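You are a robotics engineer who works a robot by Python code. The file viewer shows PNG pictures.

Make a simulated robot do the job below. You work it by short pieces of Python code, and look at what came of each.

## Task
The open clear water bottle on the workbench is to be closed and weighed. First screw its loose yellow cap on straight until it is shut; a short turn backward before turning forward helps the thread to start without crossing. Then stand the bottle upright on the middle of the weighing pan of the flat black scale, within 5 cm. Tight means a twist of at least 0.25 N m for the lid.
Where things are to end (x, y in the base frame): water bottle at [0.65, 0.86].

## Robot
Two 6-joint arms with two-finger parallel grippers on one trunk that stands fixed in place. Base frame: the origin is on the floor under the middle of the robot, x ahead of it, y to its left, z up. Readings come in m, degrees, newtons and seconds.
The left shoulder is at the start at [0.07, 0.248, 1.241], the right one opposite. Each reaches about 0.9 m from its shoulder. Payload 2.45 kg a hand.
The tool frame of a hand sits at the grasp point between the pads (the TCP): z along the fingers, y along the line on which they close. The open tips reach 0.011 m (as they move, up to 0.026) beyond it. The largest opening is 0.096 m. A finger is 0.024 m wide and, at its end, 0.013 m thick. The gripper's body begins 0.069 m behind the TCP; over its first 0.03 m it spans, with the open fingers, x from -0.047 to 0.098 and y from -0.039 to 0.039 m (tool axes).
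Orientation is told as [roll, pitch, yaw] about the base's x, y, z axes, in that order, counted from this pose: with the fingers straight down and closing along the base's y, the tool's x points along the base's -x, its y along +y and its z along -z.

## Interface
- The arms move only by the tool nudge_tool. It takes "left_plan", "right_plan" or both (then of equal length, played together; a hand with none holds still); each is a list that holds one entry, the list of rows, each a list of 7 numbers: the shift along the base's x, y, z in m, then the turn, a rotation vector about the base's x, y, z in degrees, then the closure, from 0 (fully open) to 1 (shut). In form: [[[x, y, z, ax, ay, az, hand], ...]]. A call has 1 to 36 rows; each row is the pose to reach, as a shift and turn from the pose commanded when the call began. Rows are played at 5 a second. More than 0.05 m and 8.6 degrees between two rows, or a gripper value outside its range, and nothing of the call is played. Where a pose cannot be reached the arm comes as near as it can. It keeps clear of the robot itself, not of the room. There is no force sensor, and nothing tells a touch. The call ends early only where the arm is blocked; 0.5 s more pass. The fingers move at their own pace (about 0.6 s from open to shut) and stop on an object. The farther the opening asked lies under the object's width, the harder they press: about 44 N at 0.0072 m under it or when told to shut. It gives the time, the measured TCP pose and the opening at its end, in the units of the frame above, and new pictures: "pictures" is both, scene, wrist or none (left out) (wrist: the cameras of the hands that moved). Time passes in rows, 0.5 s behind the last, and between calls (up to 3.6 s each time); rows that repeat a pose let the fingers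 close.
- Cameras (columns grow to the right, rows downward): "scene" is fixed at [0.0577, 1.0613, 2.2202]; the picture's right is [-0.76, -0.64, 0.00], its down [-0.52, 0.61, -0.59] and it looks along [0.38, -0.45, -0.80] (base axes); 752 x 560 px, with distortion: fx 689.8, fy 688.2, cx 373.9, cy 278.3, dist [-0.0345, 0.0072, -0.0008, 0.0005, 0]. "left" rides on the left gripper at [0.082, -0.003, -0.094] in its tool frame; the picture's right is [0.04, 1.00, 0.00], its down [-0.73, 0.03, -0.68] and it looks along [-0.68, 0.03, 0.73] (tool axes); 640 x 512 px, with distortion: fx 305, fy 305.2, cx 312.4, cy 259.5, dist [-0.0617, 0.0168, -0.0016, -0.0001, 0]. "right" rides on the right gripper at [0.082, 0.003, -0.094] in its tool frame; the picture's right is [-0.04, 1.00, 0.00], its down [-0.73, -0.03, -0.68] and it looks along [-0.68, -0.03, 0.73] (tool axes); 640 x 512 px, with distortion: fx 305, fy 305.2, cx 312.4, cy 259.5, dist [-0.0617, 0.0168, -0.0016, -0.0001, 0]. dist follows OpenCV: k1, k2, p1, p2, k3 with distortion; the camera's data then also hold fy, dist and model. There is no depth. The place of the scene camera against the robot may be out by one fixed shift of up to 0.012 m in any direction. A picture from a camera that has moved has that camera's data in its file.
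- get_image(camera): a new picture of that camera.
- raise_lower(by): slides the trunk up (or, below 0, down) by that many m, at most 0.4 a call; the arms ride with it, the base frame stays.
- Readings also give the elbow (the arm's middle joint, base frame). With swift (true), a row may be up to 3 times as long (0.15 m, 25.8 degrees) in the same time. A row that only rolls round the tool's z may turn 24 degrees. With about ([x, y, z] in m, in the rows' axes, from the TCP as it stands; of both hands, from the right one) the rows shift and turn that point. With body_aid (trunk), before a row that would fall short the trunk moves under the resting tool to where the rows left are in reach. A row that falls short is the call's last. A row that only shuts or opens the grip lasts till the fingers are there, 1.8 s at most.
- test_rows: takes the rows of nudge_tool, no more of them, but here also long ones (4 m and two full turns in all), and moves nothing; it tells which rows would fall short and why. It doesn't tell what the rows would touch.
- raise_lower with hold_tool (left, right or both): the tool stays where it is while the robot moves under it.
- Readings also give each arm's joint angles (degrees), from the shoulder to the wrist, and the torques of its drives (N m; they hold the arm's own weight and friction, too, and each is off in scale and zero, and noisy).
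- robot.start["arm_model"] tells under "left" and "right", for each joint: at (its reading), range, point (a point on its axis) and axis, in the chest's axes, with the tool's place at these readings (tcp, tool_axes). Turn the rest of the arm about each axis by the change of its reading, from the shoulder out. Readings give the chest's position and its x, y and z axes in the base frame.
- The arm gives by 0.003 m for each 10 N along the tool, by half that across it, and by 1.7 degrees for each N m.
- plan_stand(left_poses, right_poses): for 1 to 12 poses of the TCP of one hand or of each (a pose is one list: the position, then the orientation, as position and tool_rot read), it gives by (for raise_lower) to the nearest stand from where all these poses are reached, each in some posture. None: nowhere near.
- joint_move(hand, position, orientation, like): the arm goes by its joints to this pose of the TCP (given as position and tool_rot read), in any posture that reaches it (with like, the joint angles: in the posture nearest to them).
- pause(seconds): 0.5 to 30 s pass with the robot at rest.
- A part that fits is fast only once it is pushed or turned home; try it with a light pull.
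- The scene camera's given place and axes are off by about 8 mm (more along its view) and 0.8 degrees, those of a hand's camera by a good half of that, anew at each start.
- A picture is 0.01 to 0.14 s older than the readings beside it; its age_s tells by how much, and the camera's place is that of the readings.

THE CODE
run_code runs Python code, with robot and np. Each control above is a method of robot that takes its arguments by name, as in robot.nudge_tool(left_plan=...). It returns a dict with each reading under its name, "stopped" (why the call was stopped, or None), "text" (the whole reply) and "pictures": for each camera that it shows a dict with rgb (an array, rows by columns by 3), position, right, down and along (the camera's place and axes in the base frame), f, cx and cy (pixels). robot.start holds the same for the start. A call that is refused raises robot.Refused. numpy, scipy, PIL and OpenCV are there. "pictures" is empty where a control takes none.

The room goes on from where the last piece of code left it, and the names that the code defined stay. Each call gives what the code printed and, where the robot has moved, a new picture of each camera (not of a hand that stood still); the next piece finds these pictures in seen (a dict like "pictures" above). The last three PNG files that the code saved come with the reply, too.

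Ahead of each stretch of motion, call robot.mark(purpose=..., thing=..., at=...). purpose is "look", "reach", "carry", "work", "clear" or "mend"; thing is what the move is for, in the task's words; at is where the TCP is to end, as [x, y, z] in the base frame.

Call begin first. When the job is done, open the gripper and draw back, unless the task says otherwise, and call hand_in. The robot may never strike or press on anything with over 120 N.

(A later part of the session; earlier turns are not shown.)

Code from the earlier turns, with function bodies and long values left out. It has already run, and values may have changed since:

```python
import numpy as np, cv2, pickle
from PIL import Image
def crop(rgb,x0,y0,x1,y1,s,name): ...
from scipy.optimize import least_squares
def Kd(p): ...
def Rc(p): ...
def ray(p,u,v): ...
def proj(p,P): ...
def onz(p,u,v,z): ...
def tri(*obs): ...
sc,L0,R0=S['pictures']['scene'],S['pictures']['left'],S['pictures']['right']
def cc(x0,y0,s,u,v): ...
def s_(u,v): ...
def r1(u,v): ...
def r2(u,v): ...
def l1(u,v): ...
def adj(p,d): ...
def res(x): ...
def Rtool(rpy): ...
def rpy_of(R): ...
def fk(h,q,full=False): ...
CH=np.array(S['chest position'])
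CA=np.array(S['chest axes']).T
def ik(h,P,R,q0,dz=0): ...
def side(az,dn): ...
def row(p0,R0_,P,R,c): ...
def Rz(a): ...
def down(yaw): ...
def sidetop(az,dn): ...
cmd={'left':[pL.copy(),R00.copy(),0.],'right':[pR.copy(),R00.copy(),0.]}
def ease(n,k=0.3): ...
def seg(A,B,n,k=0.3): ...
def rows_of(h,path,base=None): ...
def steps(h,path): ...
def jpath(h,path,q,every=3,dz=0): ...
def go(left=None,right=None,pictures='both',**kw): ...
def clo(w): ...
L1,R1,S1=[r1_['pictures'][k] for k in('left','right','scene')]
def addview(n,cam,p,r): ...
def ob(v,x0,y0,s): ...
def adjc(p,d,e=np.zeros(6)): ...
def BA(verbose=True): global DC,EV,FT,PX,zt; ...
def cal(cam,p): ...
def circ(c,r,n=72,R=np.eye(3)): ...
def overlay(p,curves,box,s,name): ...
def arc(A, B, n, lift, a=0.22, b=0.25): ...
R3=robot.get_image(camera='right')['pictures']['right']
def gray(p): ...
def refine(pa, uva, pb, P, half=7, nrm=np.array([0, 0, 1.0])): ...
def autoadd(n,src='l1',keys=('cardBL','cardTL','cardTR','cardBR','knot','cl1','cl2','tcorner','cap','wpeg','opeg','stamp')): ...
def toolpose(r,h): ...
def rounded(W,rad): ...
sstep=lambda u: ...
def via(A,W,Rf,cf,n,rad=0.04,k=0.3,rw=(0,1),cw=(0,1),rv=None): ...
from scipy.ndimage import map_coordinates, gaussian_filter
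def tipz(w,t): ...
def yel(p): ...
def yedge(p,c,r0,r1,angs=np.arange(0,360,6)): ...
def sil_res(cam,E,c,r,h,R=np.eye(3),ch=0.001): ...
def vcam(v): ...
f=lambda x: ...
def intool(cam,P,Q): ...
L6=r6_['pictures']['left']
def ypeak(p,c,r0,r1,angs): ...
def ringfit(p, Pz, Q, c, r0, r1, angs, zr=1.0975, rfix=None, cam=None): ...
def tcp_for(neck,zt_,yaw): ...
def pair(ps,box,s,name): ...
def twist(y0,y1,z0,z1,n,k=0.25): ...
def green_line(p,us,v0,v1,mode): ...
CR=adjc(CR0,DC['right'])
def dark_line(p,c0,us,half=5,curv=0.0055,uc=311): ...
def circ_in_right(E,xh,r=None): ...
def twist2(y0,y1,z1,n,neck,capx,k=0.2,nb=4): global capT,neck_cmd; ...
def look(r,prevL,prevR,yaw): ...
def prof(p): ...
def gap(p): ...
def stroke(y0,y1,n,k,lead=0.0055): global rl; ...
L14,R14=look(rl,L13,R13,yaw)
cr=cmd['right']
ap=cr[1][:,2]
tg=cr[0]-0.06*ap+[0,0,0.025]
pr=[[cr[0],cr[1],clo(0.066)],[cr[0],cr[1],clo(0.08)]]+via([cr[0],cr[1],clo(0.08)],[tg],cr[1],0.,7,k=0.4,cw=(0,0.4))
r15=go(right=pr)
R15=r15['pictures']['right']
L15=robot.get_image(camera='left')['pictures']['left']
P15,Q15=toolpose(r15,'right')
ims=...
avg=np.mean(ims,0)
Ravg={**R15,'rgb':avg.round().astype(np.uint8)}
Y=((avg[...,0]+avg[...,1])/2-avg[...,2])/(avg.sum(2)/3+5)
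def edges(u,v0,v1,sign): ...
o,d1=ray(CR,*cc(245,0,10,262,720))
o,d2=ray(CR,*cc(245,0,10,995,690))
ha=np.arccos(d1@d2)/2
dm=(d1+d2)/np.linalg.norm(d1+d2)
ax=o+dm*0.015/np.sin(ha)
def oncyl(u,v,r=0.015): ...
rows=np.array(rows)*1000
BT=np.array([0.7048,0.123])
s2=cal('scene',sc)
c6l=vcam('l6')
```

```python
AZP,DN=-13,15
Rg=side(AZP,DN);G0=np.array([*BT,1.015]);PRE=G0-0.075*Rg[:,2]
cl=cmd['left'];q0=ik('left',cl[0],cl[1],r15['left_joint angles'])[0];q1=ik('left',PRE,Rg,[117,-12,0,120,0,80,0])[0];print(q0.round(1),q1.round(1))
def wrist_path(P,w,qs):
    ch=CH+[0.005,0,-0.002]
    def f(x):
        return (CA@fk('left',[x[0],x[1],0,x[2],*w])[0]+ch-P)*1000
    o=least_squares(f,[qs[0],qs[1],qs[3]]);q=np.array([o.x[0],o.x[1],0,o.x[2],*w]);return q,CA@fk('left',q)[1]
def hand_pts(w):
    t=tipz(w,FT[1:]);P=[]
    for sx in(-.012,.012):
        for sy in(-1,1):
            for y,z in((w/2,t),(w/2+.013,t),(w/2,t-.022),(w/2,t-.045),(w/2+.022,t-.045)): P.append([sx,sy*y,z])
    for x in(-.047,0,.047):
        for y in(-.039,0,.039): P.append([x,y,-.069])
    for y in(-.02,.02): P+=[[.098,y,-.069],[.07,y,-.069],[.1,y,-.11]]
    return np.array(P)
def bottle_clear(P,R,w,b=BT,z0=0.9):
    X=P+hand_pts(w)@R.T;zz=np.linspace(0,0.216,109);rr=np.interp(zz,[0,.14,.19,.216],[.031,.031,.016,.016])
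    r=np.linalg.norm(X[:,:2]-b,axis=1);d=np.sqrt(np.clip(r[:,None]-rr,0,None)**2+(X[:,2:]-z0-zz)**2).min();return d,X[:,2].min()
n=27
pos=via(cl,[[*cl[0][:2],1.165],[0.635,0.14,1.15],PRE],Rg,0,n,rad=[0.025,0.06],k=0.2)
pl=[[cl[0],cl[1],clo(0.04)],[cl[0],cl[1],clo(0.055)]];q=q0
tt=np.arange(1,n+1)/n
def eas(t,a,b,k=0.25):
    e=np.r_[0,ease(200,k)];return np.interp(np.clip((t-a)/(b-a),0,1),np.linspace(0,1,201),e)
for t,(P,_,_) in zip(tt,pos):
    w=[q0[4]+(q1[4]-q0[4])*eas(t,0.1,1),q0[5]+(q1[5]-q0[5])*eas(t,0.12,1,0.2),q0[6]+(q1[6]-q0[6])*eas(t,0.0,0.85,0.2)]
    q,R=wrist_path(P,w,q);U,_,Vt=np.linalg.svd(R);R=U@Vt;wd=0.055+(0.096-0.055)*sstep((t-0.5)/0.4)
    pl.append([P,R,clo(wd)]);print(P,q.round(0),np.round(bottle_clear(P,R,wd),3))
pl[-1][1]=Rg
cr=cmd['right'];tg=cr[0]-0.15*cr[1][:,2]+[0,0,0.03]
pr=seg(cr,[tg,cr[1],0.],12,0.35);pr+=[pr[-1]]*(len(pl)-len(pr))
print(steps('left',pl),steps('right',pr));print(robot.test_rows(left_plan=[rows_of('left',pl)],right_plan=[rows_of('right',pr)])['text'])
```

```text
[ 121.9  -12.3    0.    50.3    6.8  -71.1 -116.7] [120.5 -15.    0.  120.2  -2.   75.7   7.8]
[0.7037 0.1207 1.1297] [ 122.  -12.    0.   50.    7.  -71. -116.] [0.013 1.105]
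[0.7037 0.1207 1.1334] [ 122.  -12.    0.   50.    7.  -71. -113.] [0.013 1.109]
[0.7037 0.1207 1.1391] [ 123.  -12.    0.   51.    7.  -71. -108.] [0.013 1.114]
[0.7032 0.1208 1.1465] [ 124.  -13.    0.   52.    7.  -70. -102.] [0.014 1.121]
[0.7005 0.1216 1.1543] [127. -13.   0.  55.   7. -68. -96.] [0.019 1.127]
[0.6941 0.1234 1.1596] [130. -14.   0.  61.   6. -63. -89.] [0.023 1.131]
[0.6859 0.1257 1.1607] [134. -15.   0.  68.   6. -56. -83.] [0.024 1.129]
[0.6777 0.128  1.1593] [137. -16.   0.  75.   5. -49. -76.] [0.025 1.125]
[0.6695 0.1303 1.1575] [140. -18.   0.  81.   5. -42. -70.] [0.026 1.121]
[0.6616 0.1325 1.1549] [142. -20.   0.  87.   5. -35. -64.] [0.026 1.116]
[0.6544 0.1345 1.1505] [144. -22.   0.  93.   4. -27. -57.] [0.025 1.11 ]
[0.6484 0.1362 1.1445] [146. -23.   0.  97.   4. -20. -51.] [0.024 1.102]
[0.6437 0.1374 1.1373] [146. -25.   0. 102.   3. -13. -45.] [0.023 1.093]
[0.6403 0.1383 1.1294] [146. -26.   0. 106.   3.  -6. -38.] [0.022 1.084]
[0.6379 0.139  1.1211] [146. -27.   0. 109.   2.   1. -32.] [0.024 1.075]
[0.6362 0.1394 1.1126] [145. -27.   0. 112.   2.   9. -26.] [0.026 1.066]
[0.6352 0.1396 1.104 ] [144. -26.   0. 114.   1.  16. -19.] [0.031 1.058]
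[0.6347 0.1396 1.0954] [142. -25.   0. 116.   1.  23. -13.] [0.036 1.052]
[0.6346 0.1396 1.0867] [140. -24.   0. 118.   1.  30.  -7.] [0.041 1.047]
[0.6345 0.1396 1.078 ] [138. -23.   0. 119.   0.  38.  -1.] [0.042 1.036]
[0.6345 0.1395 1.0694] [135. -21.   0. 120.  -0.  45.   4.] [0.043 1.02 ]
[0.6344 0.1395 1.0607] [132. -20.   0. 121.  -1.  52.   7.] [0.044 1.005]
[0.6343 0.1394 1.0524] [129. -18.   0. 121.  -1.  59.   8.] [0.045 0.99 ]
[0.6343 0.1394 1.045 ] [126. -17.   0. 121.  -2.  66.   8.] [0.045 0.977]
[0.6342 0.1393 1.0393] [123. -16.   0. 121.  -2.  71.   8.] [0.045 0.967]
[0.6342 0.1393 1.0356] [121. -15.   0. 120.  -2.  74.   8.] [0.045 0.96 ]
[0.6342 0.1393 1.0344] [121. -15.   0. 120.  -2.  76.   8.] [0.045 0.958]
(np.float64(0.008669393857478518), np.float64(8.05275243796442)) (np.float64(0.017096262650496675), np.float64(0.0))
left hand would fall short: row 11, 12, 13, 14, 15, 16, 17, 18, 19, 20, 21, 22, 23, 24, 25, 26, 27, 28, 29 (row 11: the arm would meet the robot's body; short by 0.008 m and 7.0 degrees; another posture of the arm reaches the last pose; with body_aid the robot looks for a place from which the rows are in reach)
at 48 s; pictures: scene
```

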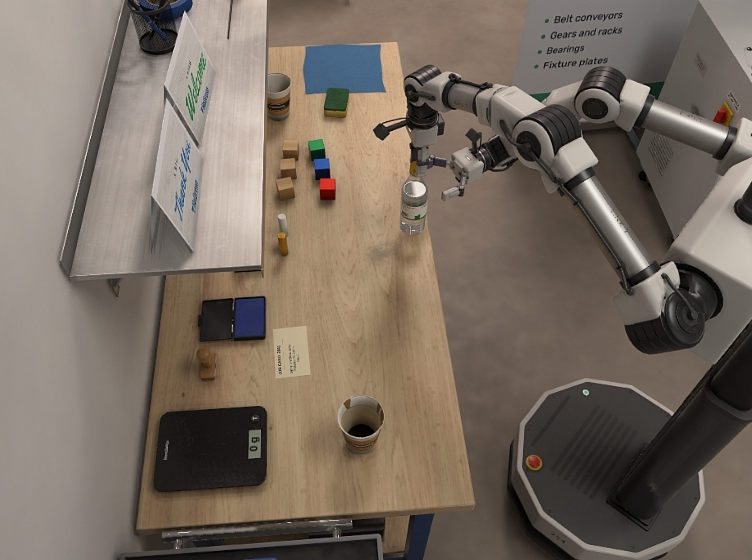

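```python
AZP,DN=-25,15
Rg=side(AZP,DN);G0=np.array([*BT,1.015]);PRE=G0-0.075*Rg[:,2]
q1=ik('left',PRE,Rg,[117,-12,0,120,0,80,0])[0];print(PRE,q1.round(1))
n=27
pos=via(cl,[[*cl[0][:2],1.162],[0.645,0.205,1.135],PRE],Rg,0,n,rad=[0.022,0.06],k=0.2)
pl=[[cl[0],cl[1],clo(0.04)],[cl[0],cl[1],clo(0.055)]];q=q0
for t,(P,_,_) in zip(tt,pos):
    w=[q0[4]+(0-q0[4])*eas(t,0.1,0.5)+q1[4]*eas(t,0.62,1),q0[5]+(q1[5]-q0[5])*eas(t,0.12,1,0.2),q0[6]+(q1[6]-q0[6])*eas(t,0.0,0.85,0.2)]
    q,R=wrist_path(P,w,q);U,_,Vt=np.linalg.svd(R);R=U@Vt;wd=0.055+(0.096-0.055)*sstep((t-0.5)/0.4)
    pl.append([P,R,clo(wd)]);print(P,q.round(0),np.round(bottle_clear(P,R,wd),3))
pl[-1][1]=Rg
print(steps('left',pl),steps('right',pr));print(robot.test_rows(left_plan=[rows_of('left',pl)],right_plan=[rows_of('right',pr)])['text'])
```

```text
[0.6391 0.1536 1.0344] [119.7  -2.2   0.  117.7 -23.6  73.6   1.9]
[0.7037 0.1207 1.1298] [ 122.  -12.    0.   50.    7.  -71. -116.] [0.013 1.105]
[0.7037 0.1207 1.1338] [ 122.  -12.    0.   51.    7.  -71. -113.] [0.013 1.109]
[0.7037 0.1207 1.1401] [ 123.  -12.    0.   51.    7.  -71. -108.] [0.013 1.115]
[0.7031 0.1215 1.148 ] [ 124.  -13.    0.   52.    6.  -70. -103.] [0.016 1.122]
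[0.7003 0.1255 1.1555] [127. -13.   0.  55.   6. -68. -97.] [0.019 1.128]
[0.6952 0.1329 1.1575] [130. -13.   0.  61.   5. -63. -91.] [0.019 1.129]
[0.6899 0.1405 1.1556] [133. -13.   0.  67.   4. -56. -84.] [0.019 1.125]
[0.6847 0.148  1.1532] [135. -14.   0.  74.   3. -49. -78.] [0.019 1.12 ]
[0.6794 0.1555 1.1508] [138. -14.   0.  80.   3. -42. -72.] [0.022 1.115]
[0.6742 0.163  1.1484] [140. -14.   0.  85.   2. -35. -66.] [0.029 1.111]
[0.6689 0.1703 1.1455] [142. -14.   0.  90.   1. -28. -60.] [0.036 1.106]
[0.6636 0.177  1.1414] [143. -14.   0.  95.   0. -21. -54.] [0.043 1.1  ]
[0.6584 0.1826 1.136 ] [144. -14.   0. 100.   0. -14. -48.] [0.046 1.093]
[0.6536 0.1865 1.1288] [144. -14.   0. 104.   0.  -7. -42.] [0.048 1.085]
[0.6496 0.1883 1.1205] [144. -14.   0. 108.   0.   0. -36.] [0.046 1.077]
[0.6465 0.1881 1.1116] [143. -14.   0. 111.   0.   8. -30.] [0.042 1.068]
[0.6444 0.1862 1.1026] [142. -14.   0. 113.  -0.  15. -24.] [0.038 1.06 ]
[0.643  0.1832 1.0938] [141. -14.   0. 115.  -1.  22. -18.] [0.035 1.053]
[0.6421 0.1794 1.0851] [139. -13.   0. 117.  -4.  29. -12.] [0.033 1.048]
[0.6416 0.1752 1.0767] [137. -12.   0. 119.  -7.  36.  -6.] [0.033 1.039]
[0.6411 0.1709 1.0683] [134. -11.   0. 120.  -9.  43.  -2.] [0.033 1.023]
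[0.6406 0.1666 1.0599] [131.  -9.   0. 120. -12.  50.   1.] [0.035 1.008]
[0.6402 0.1625 1.0518] [128.  -7.   0. 120. -15.  57.   2.] [0.038 0.992]
[0.6397 0.1589 1.0447] [125.  -5.   0. 120. -18.  64.   2.] [0.041 0.979]
[0.6394 0.156  1.0391] [122.  -4.   0. 119. -21.  69.   2.] [0.043 0.967]
[0.6392 0.1542 1.0356] [120.  -3.   0. 118. -23.  72.   2.] [0.044 0.96 ]
[0.6391 0.1536 1.0344] [120.  -2.   0. 118. -24.  74.   2.] [0.045 0.958]
(np.float64(0.009450888504119728), np.float64(7.055614167805665)) (np.float64(0.017096262650496675), np.float64(0.0))
every row is in reach
at 48 s; pictures: scene
```

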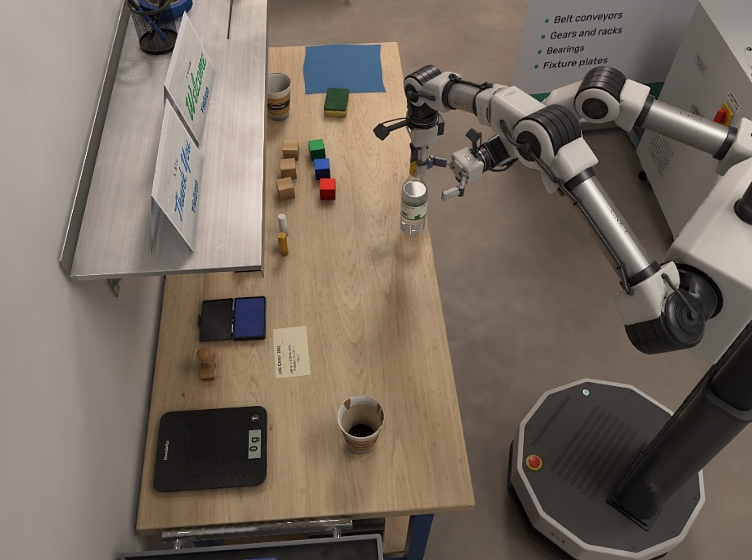

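```python
robot.mark(purpose='reach',thing='water bottle',at=G0.tolist())
r16=go(left=pl,right=pr)
L16,R16=r16['pictures']['left'],r16['pictures']['right']
cv=[circ([*BT,1.1165],0.015),circ([*BT,1.098],0.015),circ([*BT,1.03],0.0305),circ([*BT,0.96],0.0305),circ([*BT,0.90],0.028)]
overlay(cal('left',L16),cv,(220,0,400,420),3,'a.png');overlay(cal('right',R16),cv,(250,30,370,270),5,'b.png')
```

```text
time_s: 54.5
left_position: [0.6398, 0.1518, 1.0337]
left_tool_rot: [-0.7, -74.9, -24.2]
left_width: 0.0938
left_joint angles: [119.7, -2.5, 0.0, 117.7, -23.3, 73.9, 2.0]
left_joint torques: [20.85, 0.65, -0.88, -1.87, 0.02, 1.25, 0.04]
left_elbow: [0.412, 0.2301, 1.4002]
right_position: [0.6433, -0.0709, 1.067]
right_tool_rot: [-25.5, 89.8, -133.3]
right_width: 0.0954
right_joint angles: [111.4, 2.7, 0.0, 89.7, 103.9, -83.4, 20.5]
right_joint torques: [17.83, 1.61, -0.7, -3.88, 0.18, -0.82, 0.48]
right_elbow: [0.429, -0.2666, 1.3495]
left joints allow a turn about the tool's z of: [170.0, -170.0]
right joints allow a turn about the tool's z of: [150.0, -190.0]
trunk travel left (down, up): [-0.725, 0.115]
chest position: [0.0065, -0.001, 1.2408]
chest axes: [[1.0, 0.0, -0.0047], [0.0, 1.0, 0.0001], [0.0047, -0.0001, 1.0]]
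left err mm [ 0.657  -1.8163 -0.7114] deg [-0.1236  0.1666  0.124 ]
right err mm [0.6281 0.1749 0.2264] deg [-0.1453  0.1374  0.2   ]
at 55 s; pictures: scene, right, left, a.png, b.png
```

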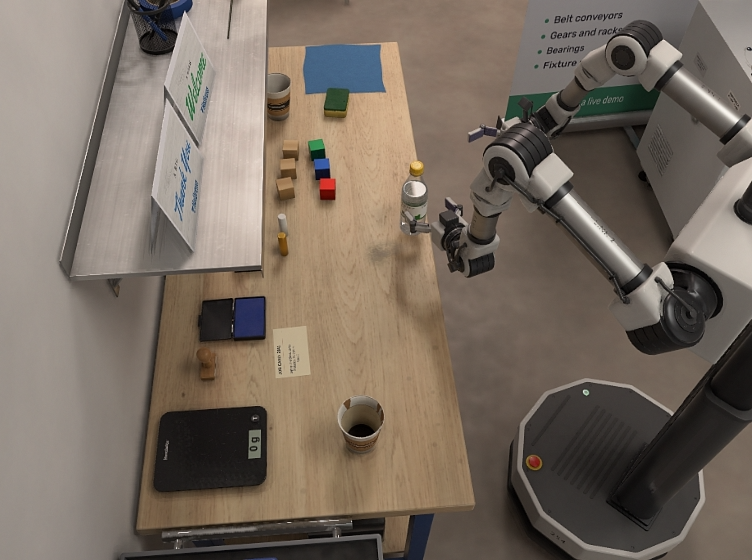

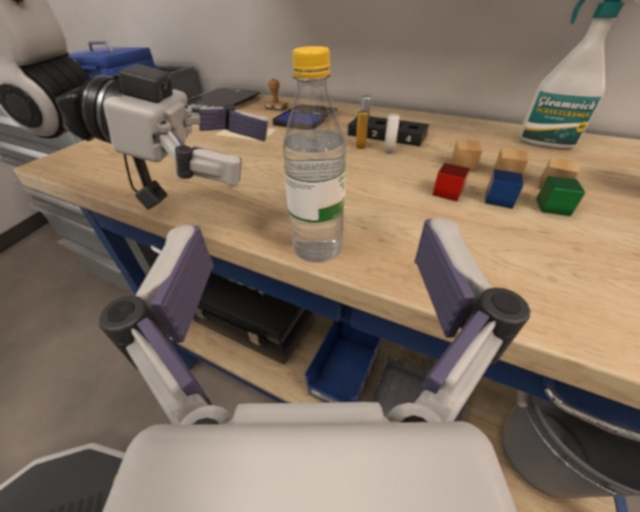

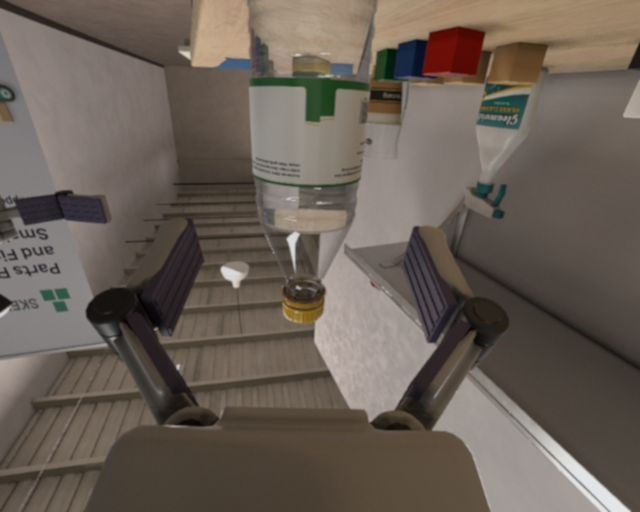

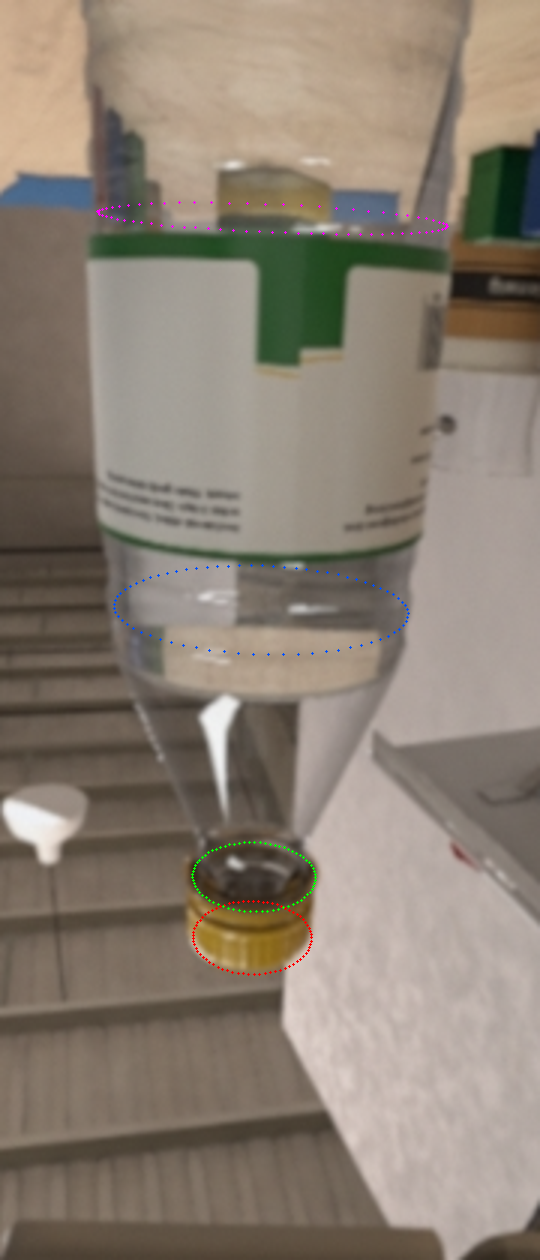

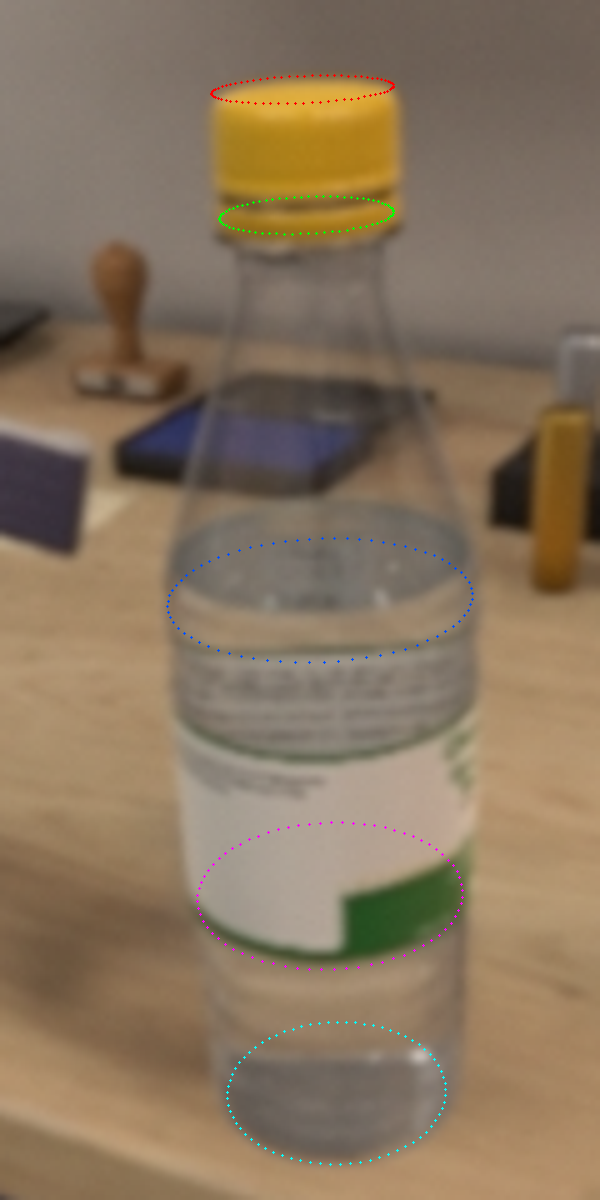

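```python
cl=cmd['left'];G1=np.array([0.7042,0.124,1.0155])
pl=seg(cl,[G1,Rg,clo(0.088)],7,0.4)+[[G1,Rg,clo(w)] for w in(0.074,0.064,0.054,0.054)]
print(robot.test_rows(left_plan=[rows_of('left',pl)])['text'])
robot.mark(purpose='reach',thing='water bottle',at=G1.tolist())
r17=go(left=pl)
R17=robot.get_image(camera='right')['pictures']['right']
pair([R16,R17],(230,30,400,270),4,'a.png')
# plan the carry (not played yet)
cl=cmd['left'];ZS=0.9185
Rs=side(46,DN);GS=np.array([0.649,0.859,G1[2]+ZS-0.9+0.006])
n=34
pc=via(cl,[[G1[0],G1[1],1.075],[0.665,0.5,1.08],[GS[0],GS[1],1.085],GS],Rs,cl[2],n,rad=[0.045,0.15,0.04],k=0.3,rw=(0.12,0.85))
q=r17['left_joint angles'];cup=np.array([0.4287,0.638])
for P,R,c in pc:
    q,e=ik('left',P,R,q);J_=fk('left',q,True)[2]@CA.T+CH
    X=np.r_[P+hand_pts(0.06)@R.T];dc=np.hypot(np.clip(np.linalg.norm(X[:,:2]-cup,axis=1)-0.045,0,None),np.clip(X[:,2]-1.008,0,None)).min()
    arm=np.r_[np.linspace(J_[3],J_[5],10),np.linspace(J_[5],P-0.07*R[:,2],6)];da=np.hypot(np.clip(np.linalg.norm(arm[:,:2]-cup,axis=1)-0.045,0,None),np.clip(arm[:,2]-1.008,0,None)).min()
    print(P,q.round(0),round(e,1),'cup',round(dc,3),round(da,3),'elbow',J_[3].round(2),'wrist',J_[5].round(2))
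print(steps('left',pc),robot.test_rows(left_plan=[rows_of('left',pc)])['text'])
```

```text
every row is in reach
time_s: 58.0
left_position: [0.7035, 0.1228, 1.0158]
left_tool_rot: [0.3, -75.0, -25.5]
left_width: 0.0596
left_joint angles: [114.8, -6.9, 0.0, 102.7, -20.8, 64.9, 7.0]
left_joint torques: [21.52, 0.91, -1.13, -3.61, 0.04, 1.33, 0.06]
left_elbow: [0.4219, 0.2014, 1.3671]
right_position: [0.6433, -0.071, 1.067]
right_tool_rot: [-27.3, 89.8, -135.1]
right_width: 0.0954
right_joint angles: [111.4, 2.7, 0.0, 89.8, 103.9, -83.5, 20.5]
right_joint torques: [18.89, 1.04, -1.05, -2.69, 0.17, -1.04, 0.22]
right_elbow: [0.4313, -0.2649, 1.3506]
left joints allow a turn about the tool's z of: [180.0, -160.0]
trunk travel left (down, up): [-0.725, 0.115]
chest position: [0.0058, -0.0001, 1.2399]
chest axes: [[1.0, 0.0, -0.0048], [0.0, 1.0, 0.0001], [0.0048, -0.0001, 1.0]]
left err mm [-0.7 -1.2  0.3] deg [ 0.0702 -0.0331 -0.2102]
right err mm [0.6281 0.0749 0.2264] deg [-0.1409  0.1419  0.2   ]
[0.7042 0.124  1.0179] [115.  -7.   0. 103. -21.  64.   7.] 0.0 cup 0.425 0.399 elbow [0.42 0.2  1.37] wrist [0.52 0.21 1.07]
[0.7042 0.124  1.0249] [116.  -7.   0. 103. -21.  64.   8.] 0.0 cup 0.425 0.401 elbow [0.42 0.2  1.38] wrist [0.52 0.21 1.08]
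[0.7042 0.1243 1.0363] [118.  -7.   0. 104. -21.  63.   8.] 0.0 cup 0.424 0.402 elbow [0.41 0.2  1.39] wrist [0.52 0.21 1.09]
[0.7038 0.1275 1.0516] [120.  -6.   0. 105. -22.  63.   9.] 0.0 cup 0.421 0.403 elbow [0.41 0.21 1.4 ] wrist [0.52 0.21 1.11]
[0.7027 0.1388 1.0671] [122.  -5.   0. 107. -24.  62.   9.] 0.0 cup 0.411 0.397 elbow [0.4  0.22 1.41] wrist [0.52 0.22 1.12]
[0.7005 0.1598 1.075 ] [123.  -1.   0. 108. -25.  61.   7.] 0.0 cup 0.392 0.382 elbow [0.4  0.24 1.42] wrist [0.51 0.24 1.13]
[0.6978 0.1853 1.0758] [124.   2.   0. 109. -27.  61.   5.] 0.0 cup 0.369 0.362 elbow [0.4  0.26 1.42] wrist [0.51 0.26 1.13]
[0.6949 0.213  1.0762] [124.   7.   0. 110. -27.  61.   3.] 0.0 cup 0.345 0.342 elbow [0.4  0.29 1.43] wrist [0.5  0.28 1.13]
[0.6919 0.2423 1.0766] [125.  11.   0. 111. -28.  60.   1.] 0.0 cup 0.321 0.322 elbow [0.39 0.32 1.43] wrist [0.5  0.3  1.13]
[0.6887 0.2724 1.077 ] [125.  15.   0. 111. -27.  60.  -2.] 0.0 cup 0.296 0.303 elbow [0.38 0.35 1.43] wrist [0.49 0.32 1.13]
[0.6856 0.3026 1.0774] [126.  19.   0. 112. -27.  59.  -5.] 0.0 cup 0.273 0.285 elbow [0.38 0.37 1.42] wrist [0.49 0.34 1.13]
[0.6824 0.3329 1.0778] [127.  23.   0. 112. -25.  58.  -7.] 0.0 cup 0.25 0.268 elbow [0.37 0.39 1.42] wrist [0.48 0.36 1.13]
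[0.6793 0.3632 1.0782] [127.  27.   0. 112. -23.  57. -10.] 0.0 cup 0.228 0.253 elbow [0.36 0.42 1.42] wrist [0.48 0.38 1.13]
[0.6763 0.3935 1.0786] [128.  30.   0. 112. -21.  57. -13.] 0.0 cup 0.207 0.239 elbow [0.34 0.44 1.42] wrist [0.47 0.39 1.13]
[0.6735 0.4239 1.079 ] [129.  33.   0. 111. -19.  56. -15.] 0.0 cup 0.187 0.226 elbow [0.33 0.45 1.41] wrist [0.47 0.41 1.13]
[0.6709 0.4542 1.0794] [129.  36.   0. 110. -16.  55. -18.] 0.0 cup 0.168 0.211 elbow [0.32 0.47 1.41] wrist [0.47 0.43 1.13]
[0.6684 0.4846 1.0798] [130.  39.   0. 108. -13.  54. -20.] 0.0 cup 0.15 0.198 elbow [0.31 0.48 1.4 ] wrist [0.47 0.44 1.14]
[0.6661 0.5149 1.0802] [130.  41.   0. 106. -10.  54. -23.] 0.0 cup 0.132 0.184 elbow [0.31 0.5  1.4 ] wrist [0.47 0.46 1.14]
[0.6641 0.5453 1.0806] [130.  43.   0. 104.  -7.  53. -25.] 0.0 cup 0.116 0.172 elbow [0.3  0.51 1.39] wrist [0.47 0.47 1.14]
[0.6622 0.5757 1.0811] [130.  45.   0. 102.  -5.  52. -26.] 0.0 cup 0.101 0.16 elbow [0.29 0.51 1.39] wrist [0.48 0.49 1.14]
[0.6605 0.6061 1.0815] [130.  46.   0.  98.  -2.  51. -28.] 0.0 cup 0.087 0.151 elbow [0.29 0.52 1.38] wrist [0.48 0.51 1.14]
[0.6589 0.6366 1.0819] [129.  48.   0.  95.   0.  49. -29.] 0.0 cup 0.077 0.143 elbow [0.29 0.53 1.38] wrist [0.49 0.53 1.14]
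[0.6576 0.667  1.0823] [128.  49.   0.  91.   3.  47. -30.] 0.0 cup 0.07 0.138 elbow [0.28 0.53 1.37] wrist [0.49 0.55 1.14]
[0.6562 0.6974 1.0827] [127.  50.   0.  86.   5.  45. -31.] 0.0 cup 0.068 0.135 elbow [0.28 0.53 1.36] wrist [0.5  0.57 1.14]
[0.6549 0.7276 1.0832] [126.  50.   0.  81.   6.  42. -31.] 0.0 cup 0.07 0.133 elbow [0.28 0.54 1.36] wrist [0.5  0.6  1.14]
[0.6535 0.757  1.0836] [124.  51.   0.  76.   7.  39. -31.] 0.0 cup 0.078 0.133 elbow [0.28 0.54 1.35] wrist [0.5  0.62 1.14]
[0.6523 0.7848 1.084 ] [121.  51.   0.  71.   8.  35. -30.] 0.0 cup 0.09 0.135 elbow [0.29 0.54 1.34] wrist [0.51 0.64 1.14]
[0.6512 0.8103 1.0843] [119.  51.   0.  65.   7.  31. -28.] 0.0 cup 0.103 0.137 elbow [0.29 0.54 1.33] wrist [0.51 0.67 1.14]
[0.6502 0.833  1.0831] [116.  52.   0.  59.   6.  27. -25.] 0.0 cup 0.117 0.139 elbow [0.29 0.54 1.31] wrist [0.51 0.69 1.14]
[0.6494 0.8498 1.074 ] [111.  51.   0.  53.   3.  24. -19.] 0.0 cup 0.129 0.135 elbow [0.3  0.54 1.3 ] wrist [0.51 0.71 1.13]
[0.6491 0.8571 1.0605] [107.  51.   0.  50.   0.  23. -14.] 0.0 cup 0.134 0.125 elbow [0.31 0.54 1.28] wrist [0.51 0.71 1.12]
[0.649  0.8589 1.0492] [105.  50.   0.  48.  -1.  23. -11.] 0.0 cup 0.135 0.116 elbow [0.31 0.54 1.27] wrist [0.51 0.72 1.1 ]
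[0.649  0.859  1.0423] [103.  50.   0.  47.  -1.  23.  -9.] 0.0 cup 0.136 0.11 elbow [0.31 0.54 1.27] wrist [0.51 0.72 1.1 ]
[0.649 0.859 1.04 ] [103.  50.   0.  47.  -1.  23.  -9.] 0.0 cup 0.136 0.108 elbow [0.31 0.54 1.26] wrist [0.51 0.72 1.1 ]
(np.float64(0.030459372077863082), np.float64(4.288569863363621)) every row is in reach
at 58 s; pictures: scene, left, a.png
```

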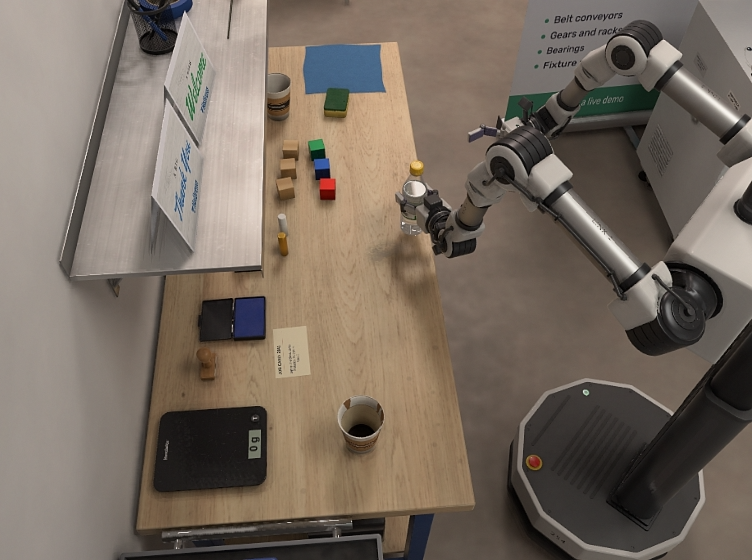

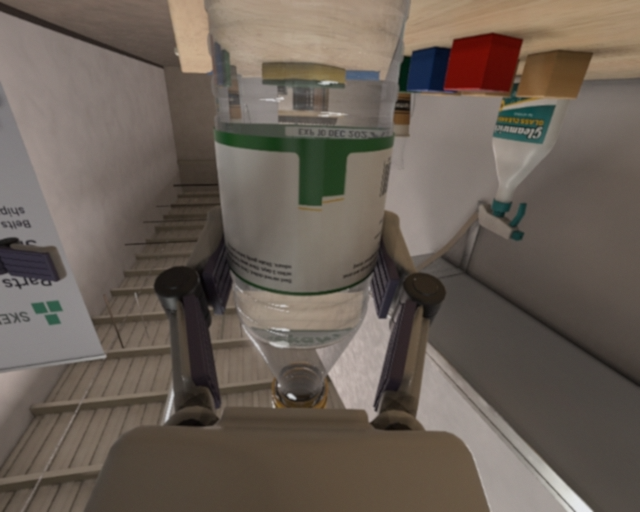

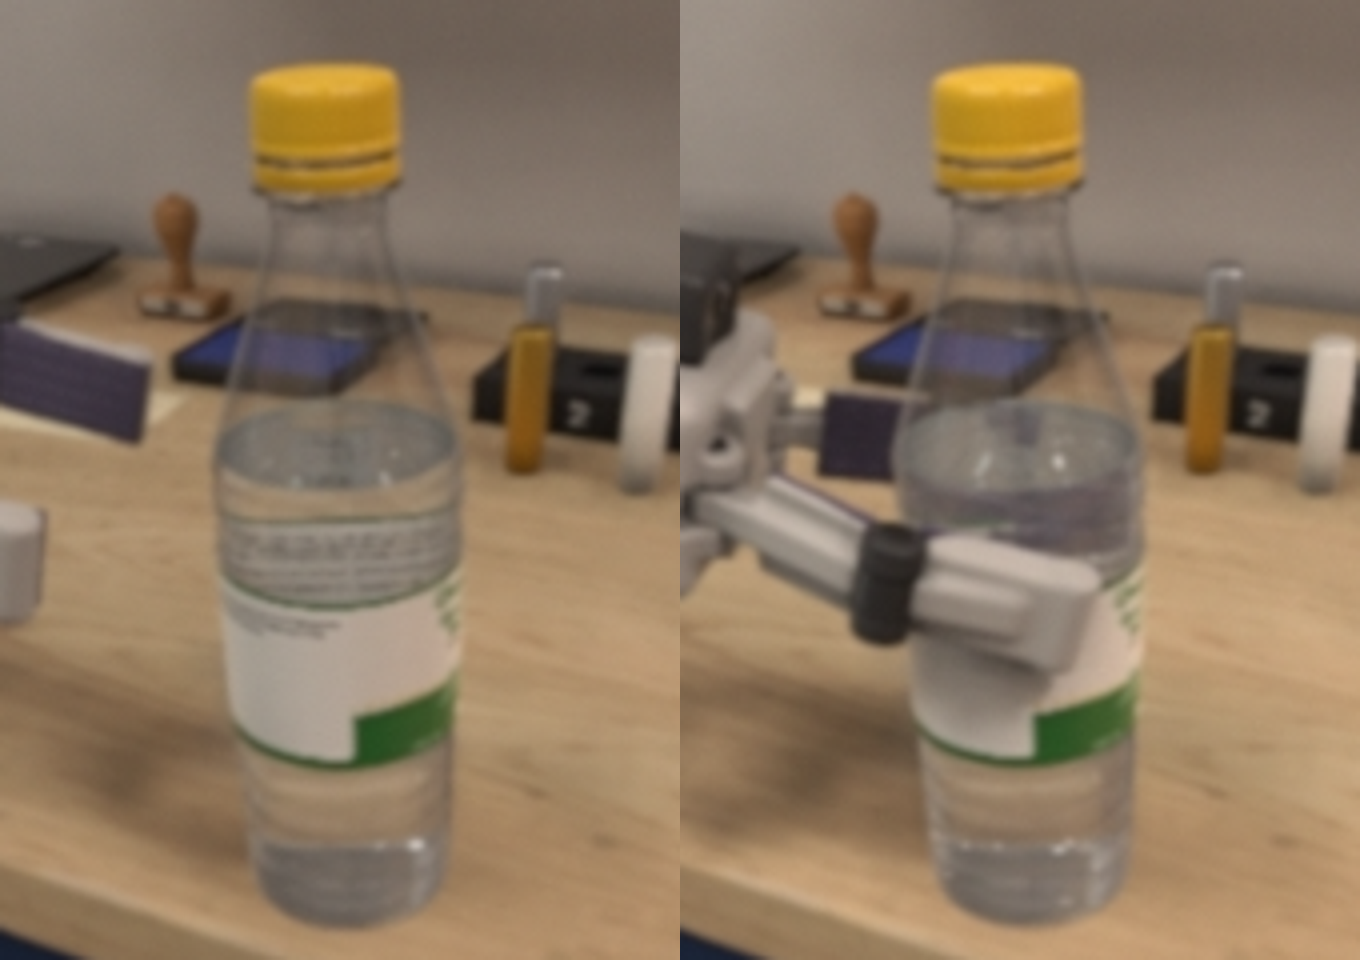

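```python
GS=np.array([0.649,0.858,1.0345])
pc=via(cl,[[G1[0],G1[1],1.075],[0.665,0.5,1.078],[GS[0],GS[1],1.08],GS],Rs,cl[2],35,rad=[0.045,0.15,0.035],k=0.33,rw=(0.12,0.82))
print([p[0].round(4) for p in pc[-6:]],steps('left',pc));t=robot.test_rows(left_plan=[rows_of('left',pc)])['text'];print(t)
if t.startswith('every'):
    robot.mark(purpose='carry',thing='water bottle',at=GS.tolist())
    r18=go(left=pc)
    S18=r18['pictures']['scene'];crop(S18['rgb'],120,350,400,510,5,'a.png')
```

```text
[array([0.6498, 0.8402, 1.077 ]), array([0.6492, 0.8533, 1.066 ]), array([0.649 , 0.8575, 1.0528]), array([0.649 , 0.858 , 1.0427]), array([0.649 , 0.858 , 1.0365]), array([0.649 , 0.858 , 1.0345])] (np.float64(0.030490067905356376), np.float64(4.344452396535452))
every row is in reach
time_s: 65.5
left_position: [0.6506, 0.8595, 1.0334]
left_tool_rot: [-0.1, -75.1, 45.9]
left_width: 0.0596
left_joint angles: [102.0, 49.6, 0.0, 46.8, -1.6, 23.9, -8.0]
left_joint torques: [19.17, -3.39, -1.08, -8.04, -0.19, 1.35, 0.12]
left_elbow: [0.315, 0.5343, 1.2595]
right_position: [0.6431, -0.0694, 1.0667]
right_tool_rot: [-15.4, 89.8, -123.3]
right_width: 0.0954
right_joint angles: [111.3, 2.9, 0.0, 89.7, 103.7, -83.5, 20.5]
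right_joint torques: [17.88, 0.42, -1.14, -3.82, 0.29, -0.78, 0.41]
right_elbow: [0.4299, -0.2689, 1.3512]
left joints allow a turn about the tool's z of: [160.0, -180.0]
trunk travel left (down, up): [-0.725, 0.115]
chest position: [0.0055, 0.0022, 1.2401]
chest axes: [[1.0, 0.0, -0.0046], [0.0, 1.0, -0.0022], [0.0046, 0.0022, 1.0]]
left err mm [ 1.6  1.5 -1.1] deg [ 0.0539 -0.0881 -0.1966]
right err mm [ 0.4281  1.6749 -0.0736] deg [-0.1671  0.11    0.1   ]
at 66 s; pictures: scene, right, left, a.png
```

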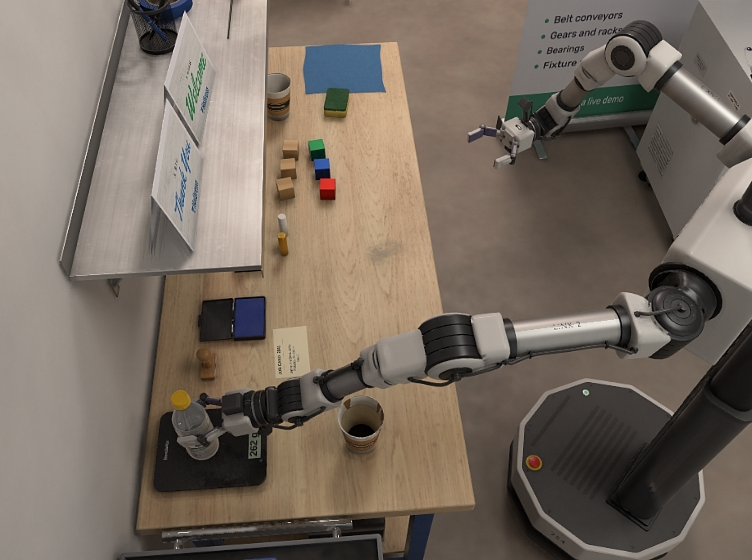

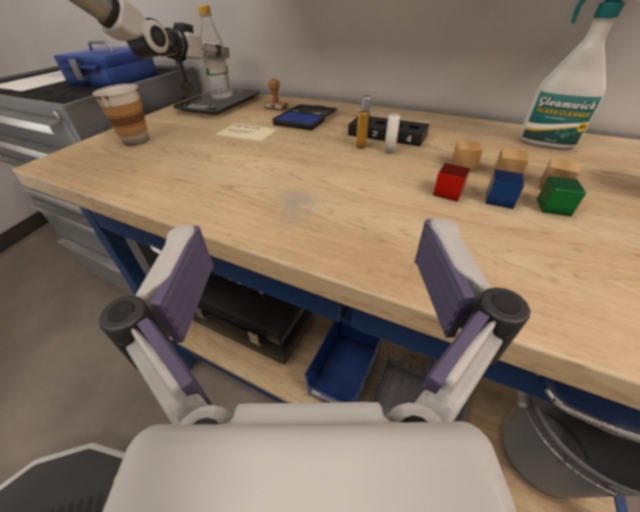

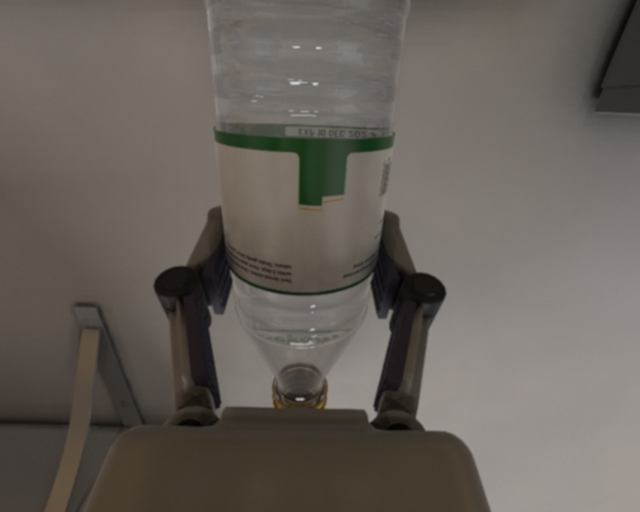

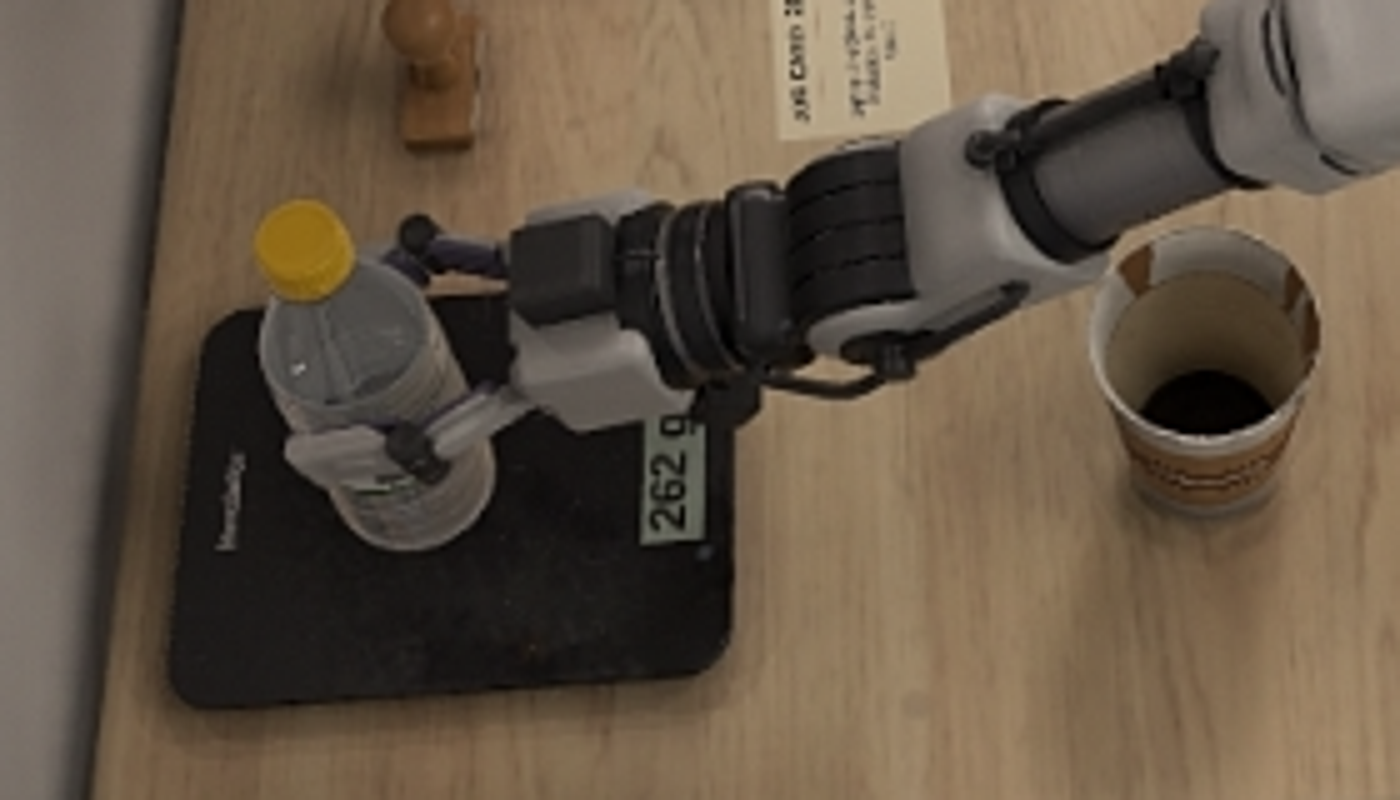

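```python
cl=cmd['left'];ap=cl[1][:,2]
end=cl[0]-0.125*ap+[0,0,0.06]
pl=[[cl[0],cl[1],clo(w)] for w in(0.066,0.08)]+via([cl[0],cl[1],clo(0.08)],[cl[0]-0.055*ap,end],cl[1],0.,11,rad=0.04,k=0.35,cw=(0,0.2))
t=robot.test_rows(left_plan=[rows_of('left',pl)])['text'];print(t,end,[np.round(bottle_clear(P,R,0.096*(1-c),np.array([0.651,0.8595]),0.918),3) for P,R,c in pl])
if t.startswith('every'):
    robot.mark(purpose='clear',thing='water bottle',at=end.tolist())
    r19=go(left=pl)
    S19=r19['pictures']['scene'];L19=r19['pictures']['left'];crop(S19['rgb'],120,350,400,510,5,'a.png')
    crop(L19['rgb'],240,90,380,230,7,'b.png')
    s2n=cal('scene',S19);print('cap top over',onz(s2n,181,398,0.918+0.2165))
    d=np.abs(gaussian_filter(gray(S19),1)/gray(S19).mean()-gaussian_filter(gray(sc),1)/gray(sc).mean());Image.fromarray(np.clip(d*500,0,255).astype(np.uint8)).save('c.png')
```

```text
every row is in reach [0.5651 0.7711 1.1269] [array([0.002, 0.958]), array([0.009, 0.958]), array([0.012, 0.959]), array([0.017, 0.962]), array([0.02 , 0.967]), array([0.028, 0.975]), array([0.041, 0.985]), array([0.054, 0.998]), array([0.067, 1.013]), array([0.082, 1.027]), array([0.094, 1.039]), array([0.101, 1.047]), array([0.103, 1.05 ])]
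time_s: 69.9
left_position: [0.5646, 0.7711, 1.1269]
left_tool_rot: [-0.2, -75.1, 46.2]
left_width: 0.0953
left_joint angles: [155.5, 76.1, 0.0, 93.4, 9.6, 47.4, -69.0]
left_joint torques: [10.79, -18.74, -0.49, -2.25, -1.0, 0.52, 0.1]
left_elbow: [0.1379, 0.6132, 1.3104]
right_position: [0.643, -0.0694, 1.0669]
right_tool_rot: [-12.7, 89.8, -120.6]
right_width: 0.0954
right_joint angles: [111.2, 2.8, 0.0, 89.4, 103.7, -83.5, 20.7]
right_joint torques: [17.17, 1.02, -1.39, -3.9, 0.26, -0.86, 0.34]
right_elbow: [0.4304, -0.2664, 1.3465]
left joints allow a turn about the tool's z of: [100.0, -240.0]
trunk travel left (down, up): [-0.725, 0.115]
chest position: [0.0042, 0.0029, 1.2409]
chest axes: [[1.0, 0.0, -0.0037], [0.0, 1.0, -0.002], [0.0037, 0.002, 1.0]]
left err mm [-0.5264 -0.0464  0.0476] deg [ 0.0363 -0.1065  0.0068]
right err mm [0.3281 1.6749 0.1264] deg [-0.1721  0.102   0.1   ]
cap top over [0.6475 0.8577 1.1345]
at 70 s; pictures: scene, left, a.png, b.png, c.png
```

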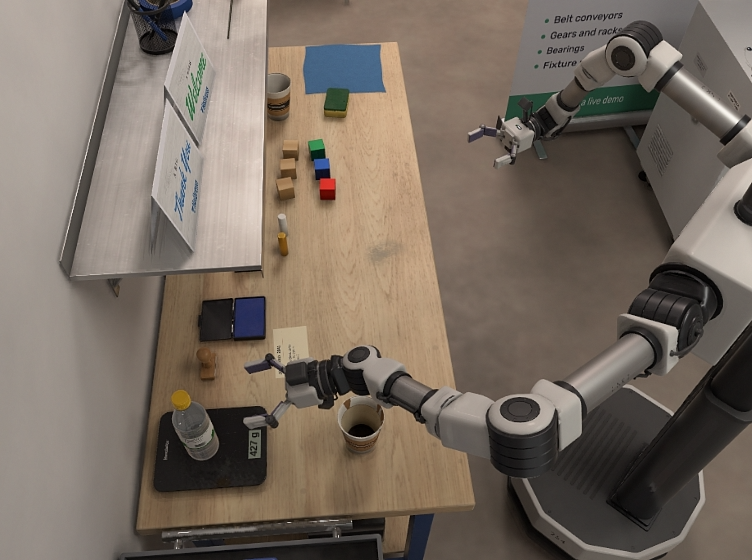

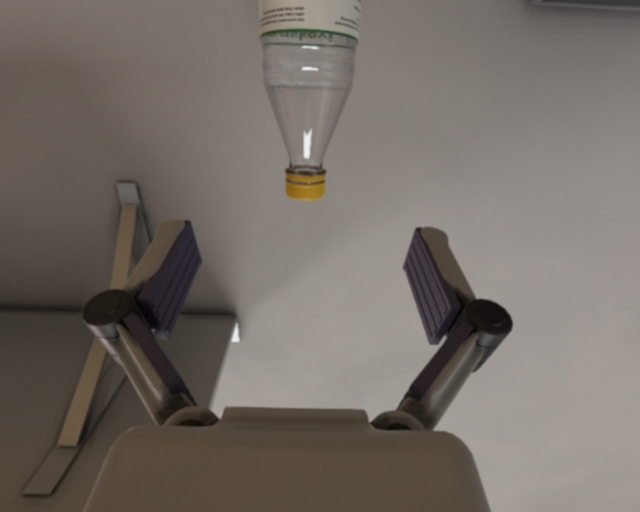

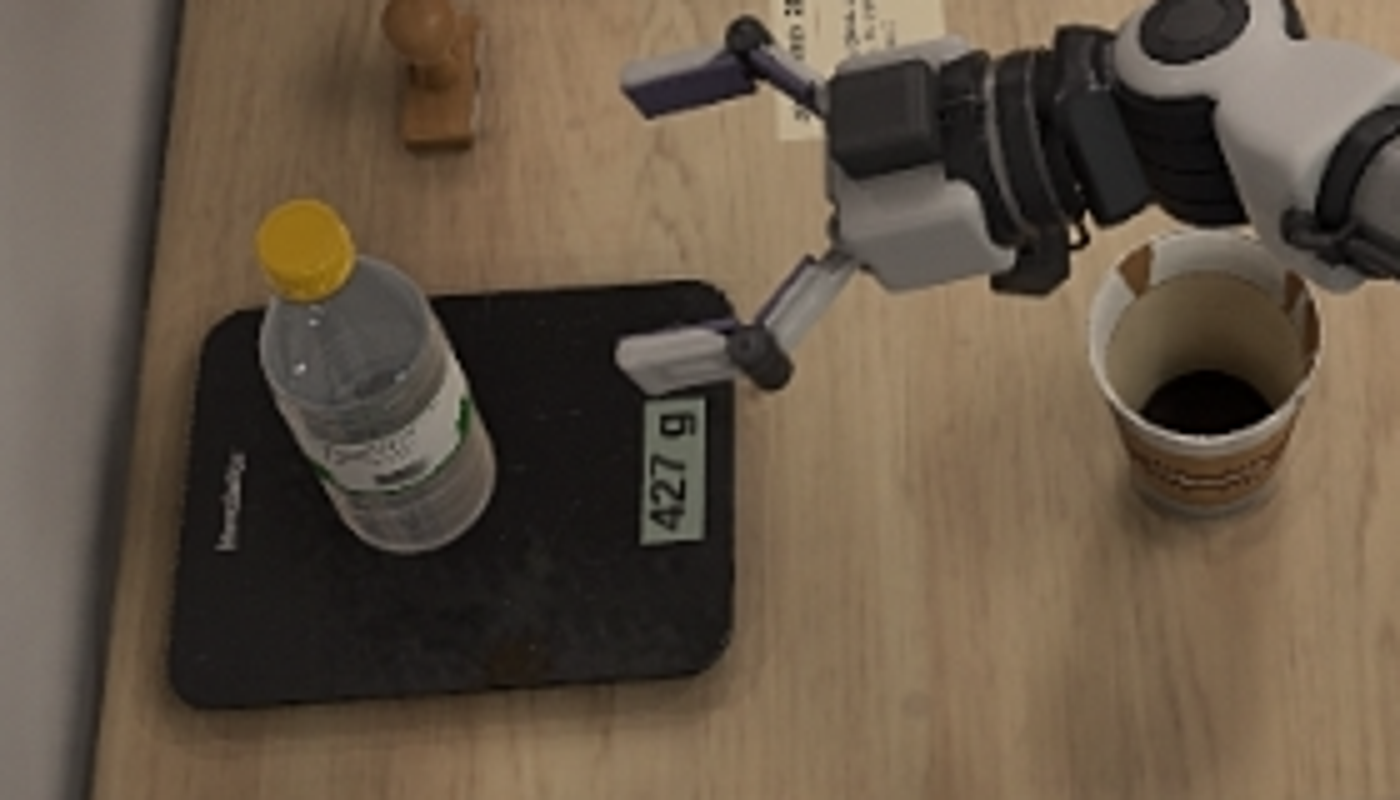

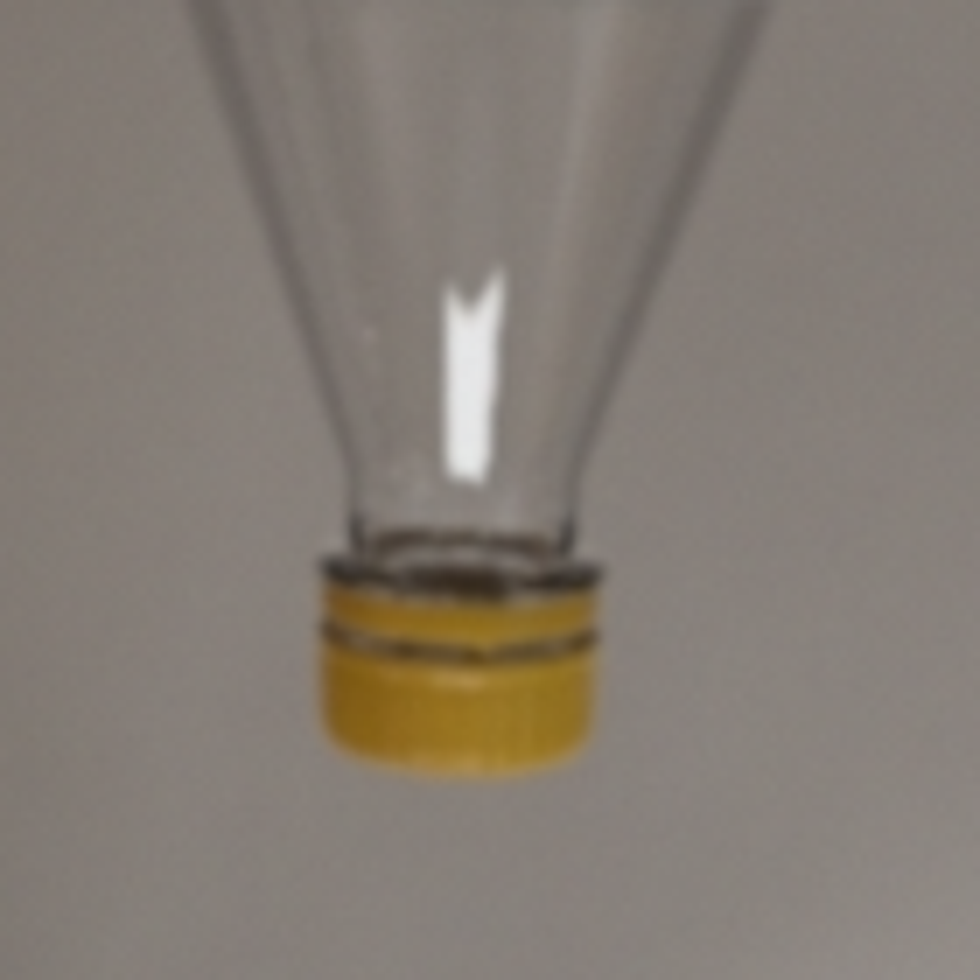

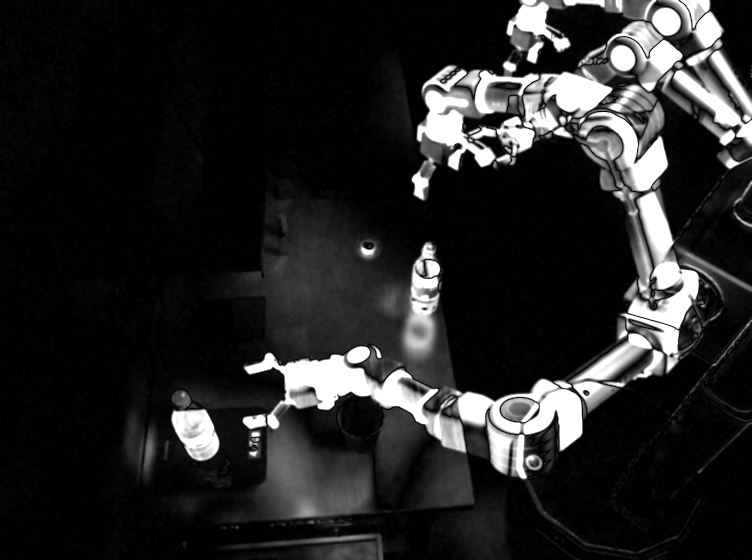

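Request:
hand_in()

```text
Handed in.
```

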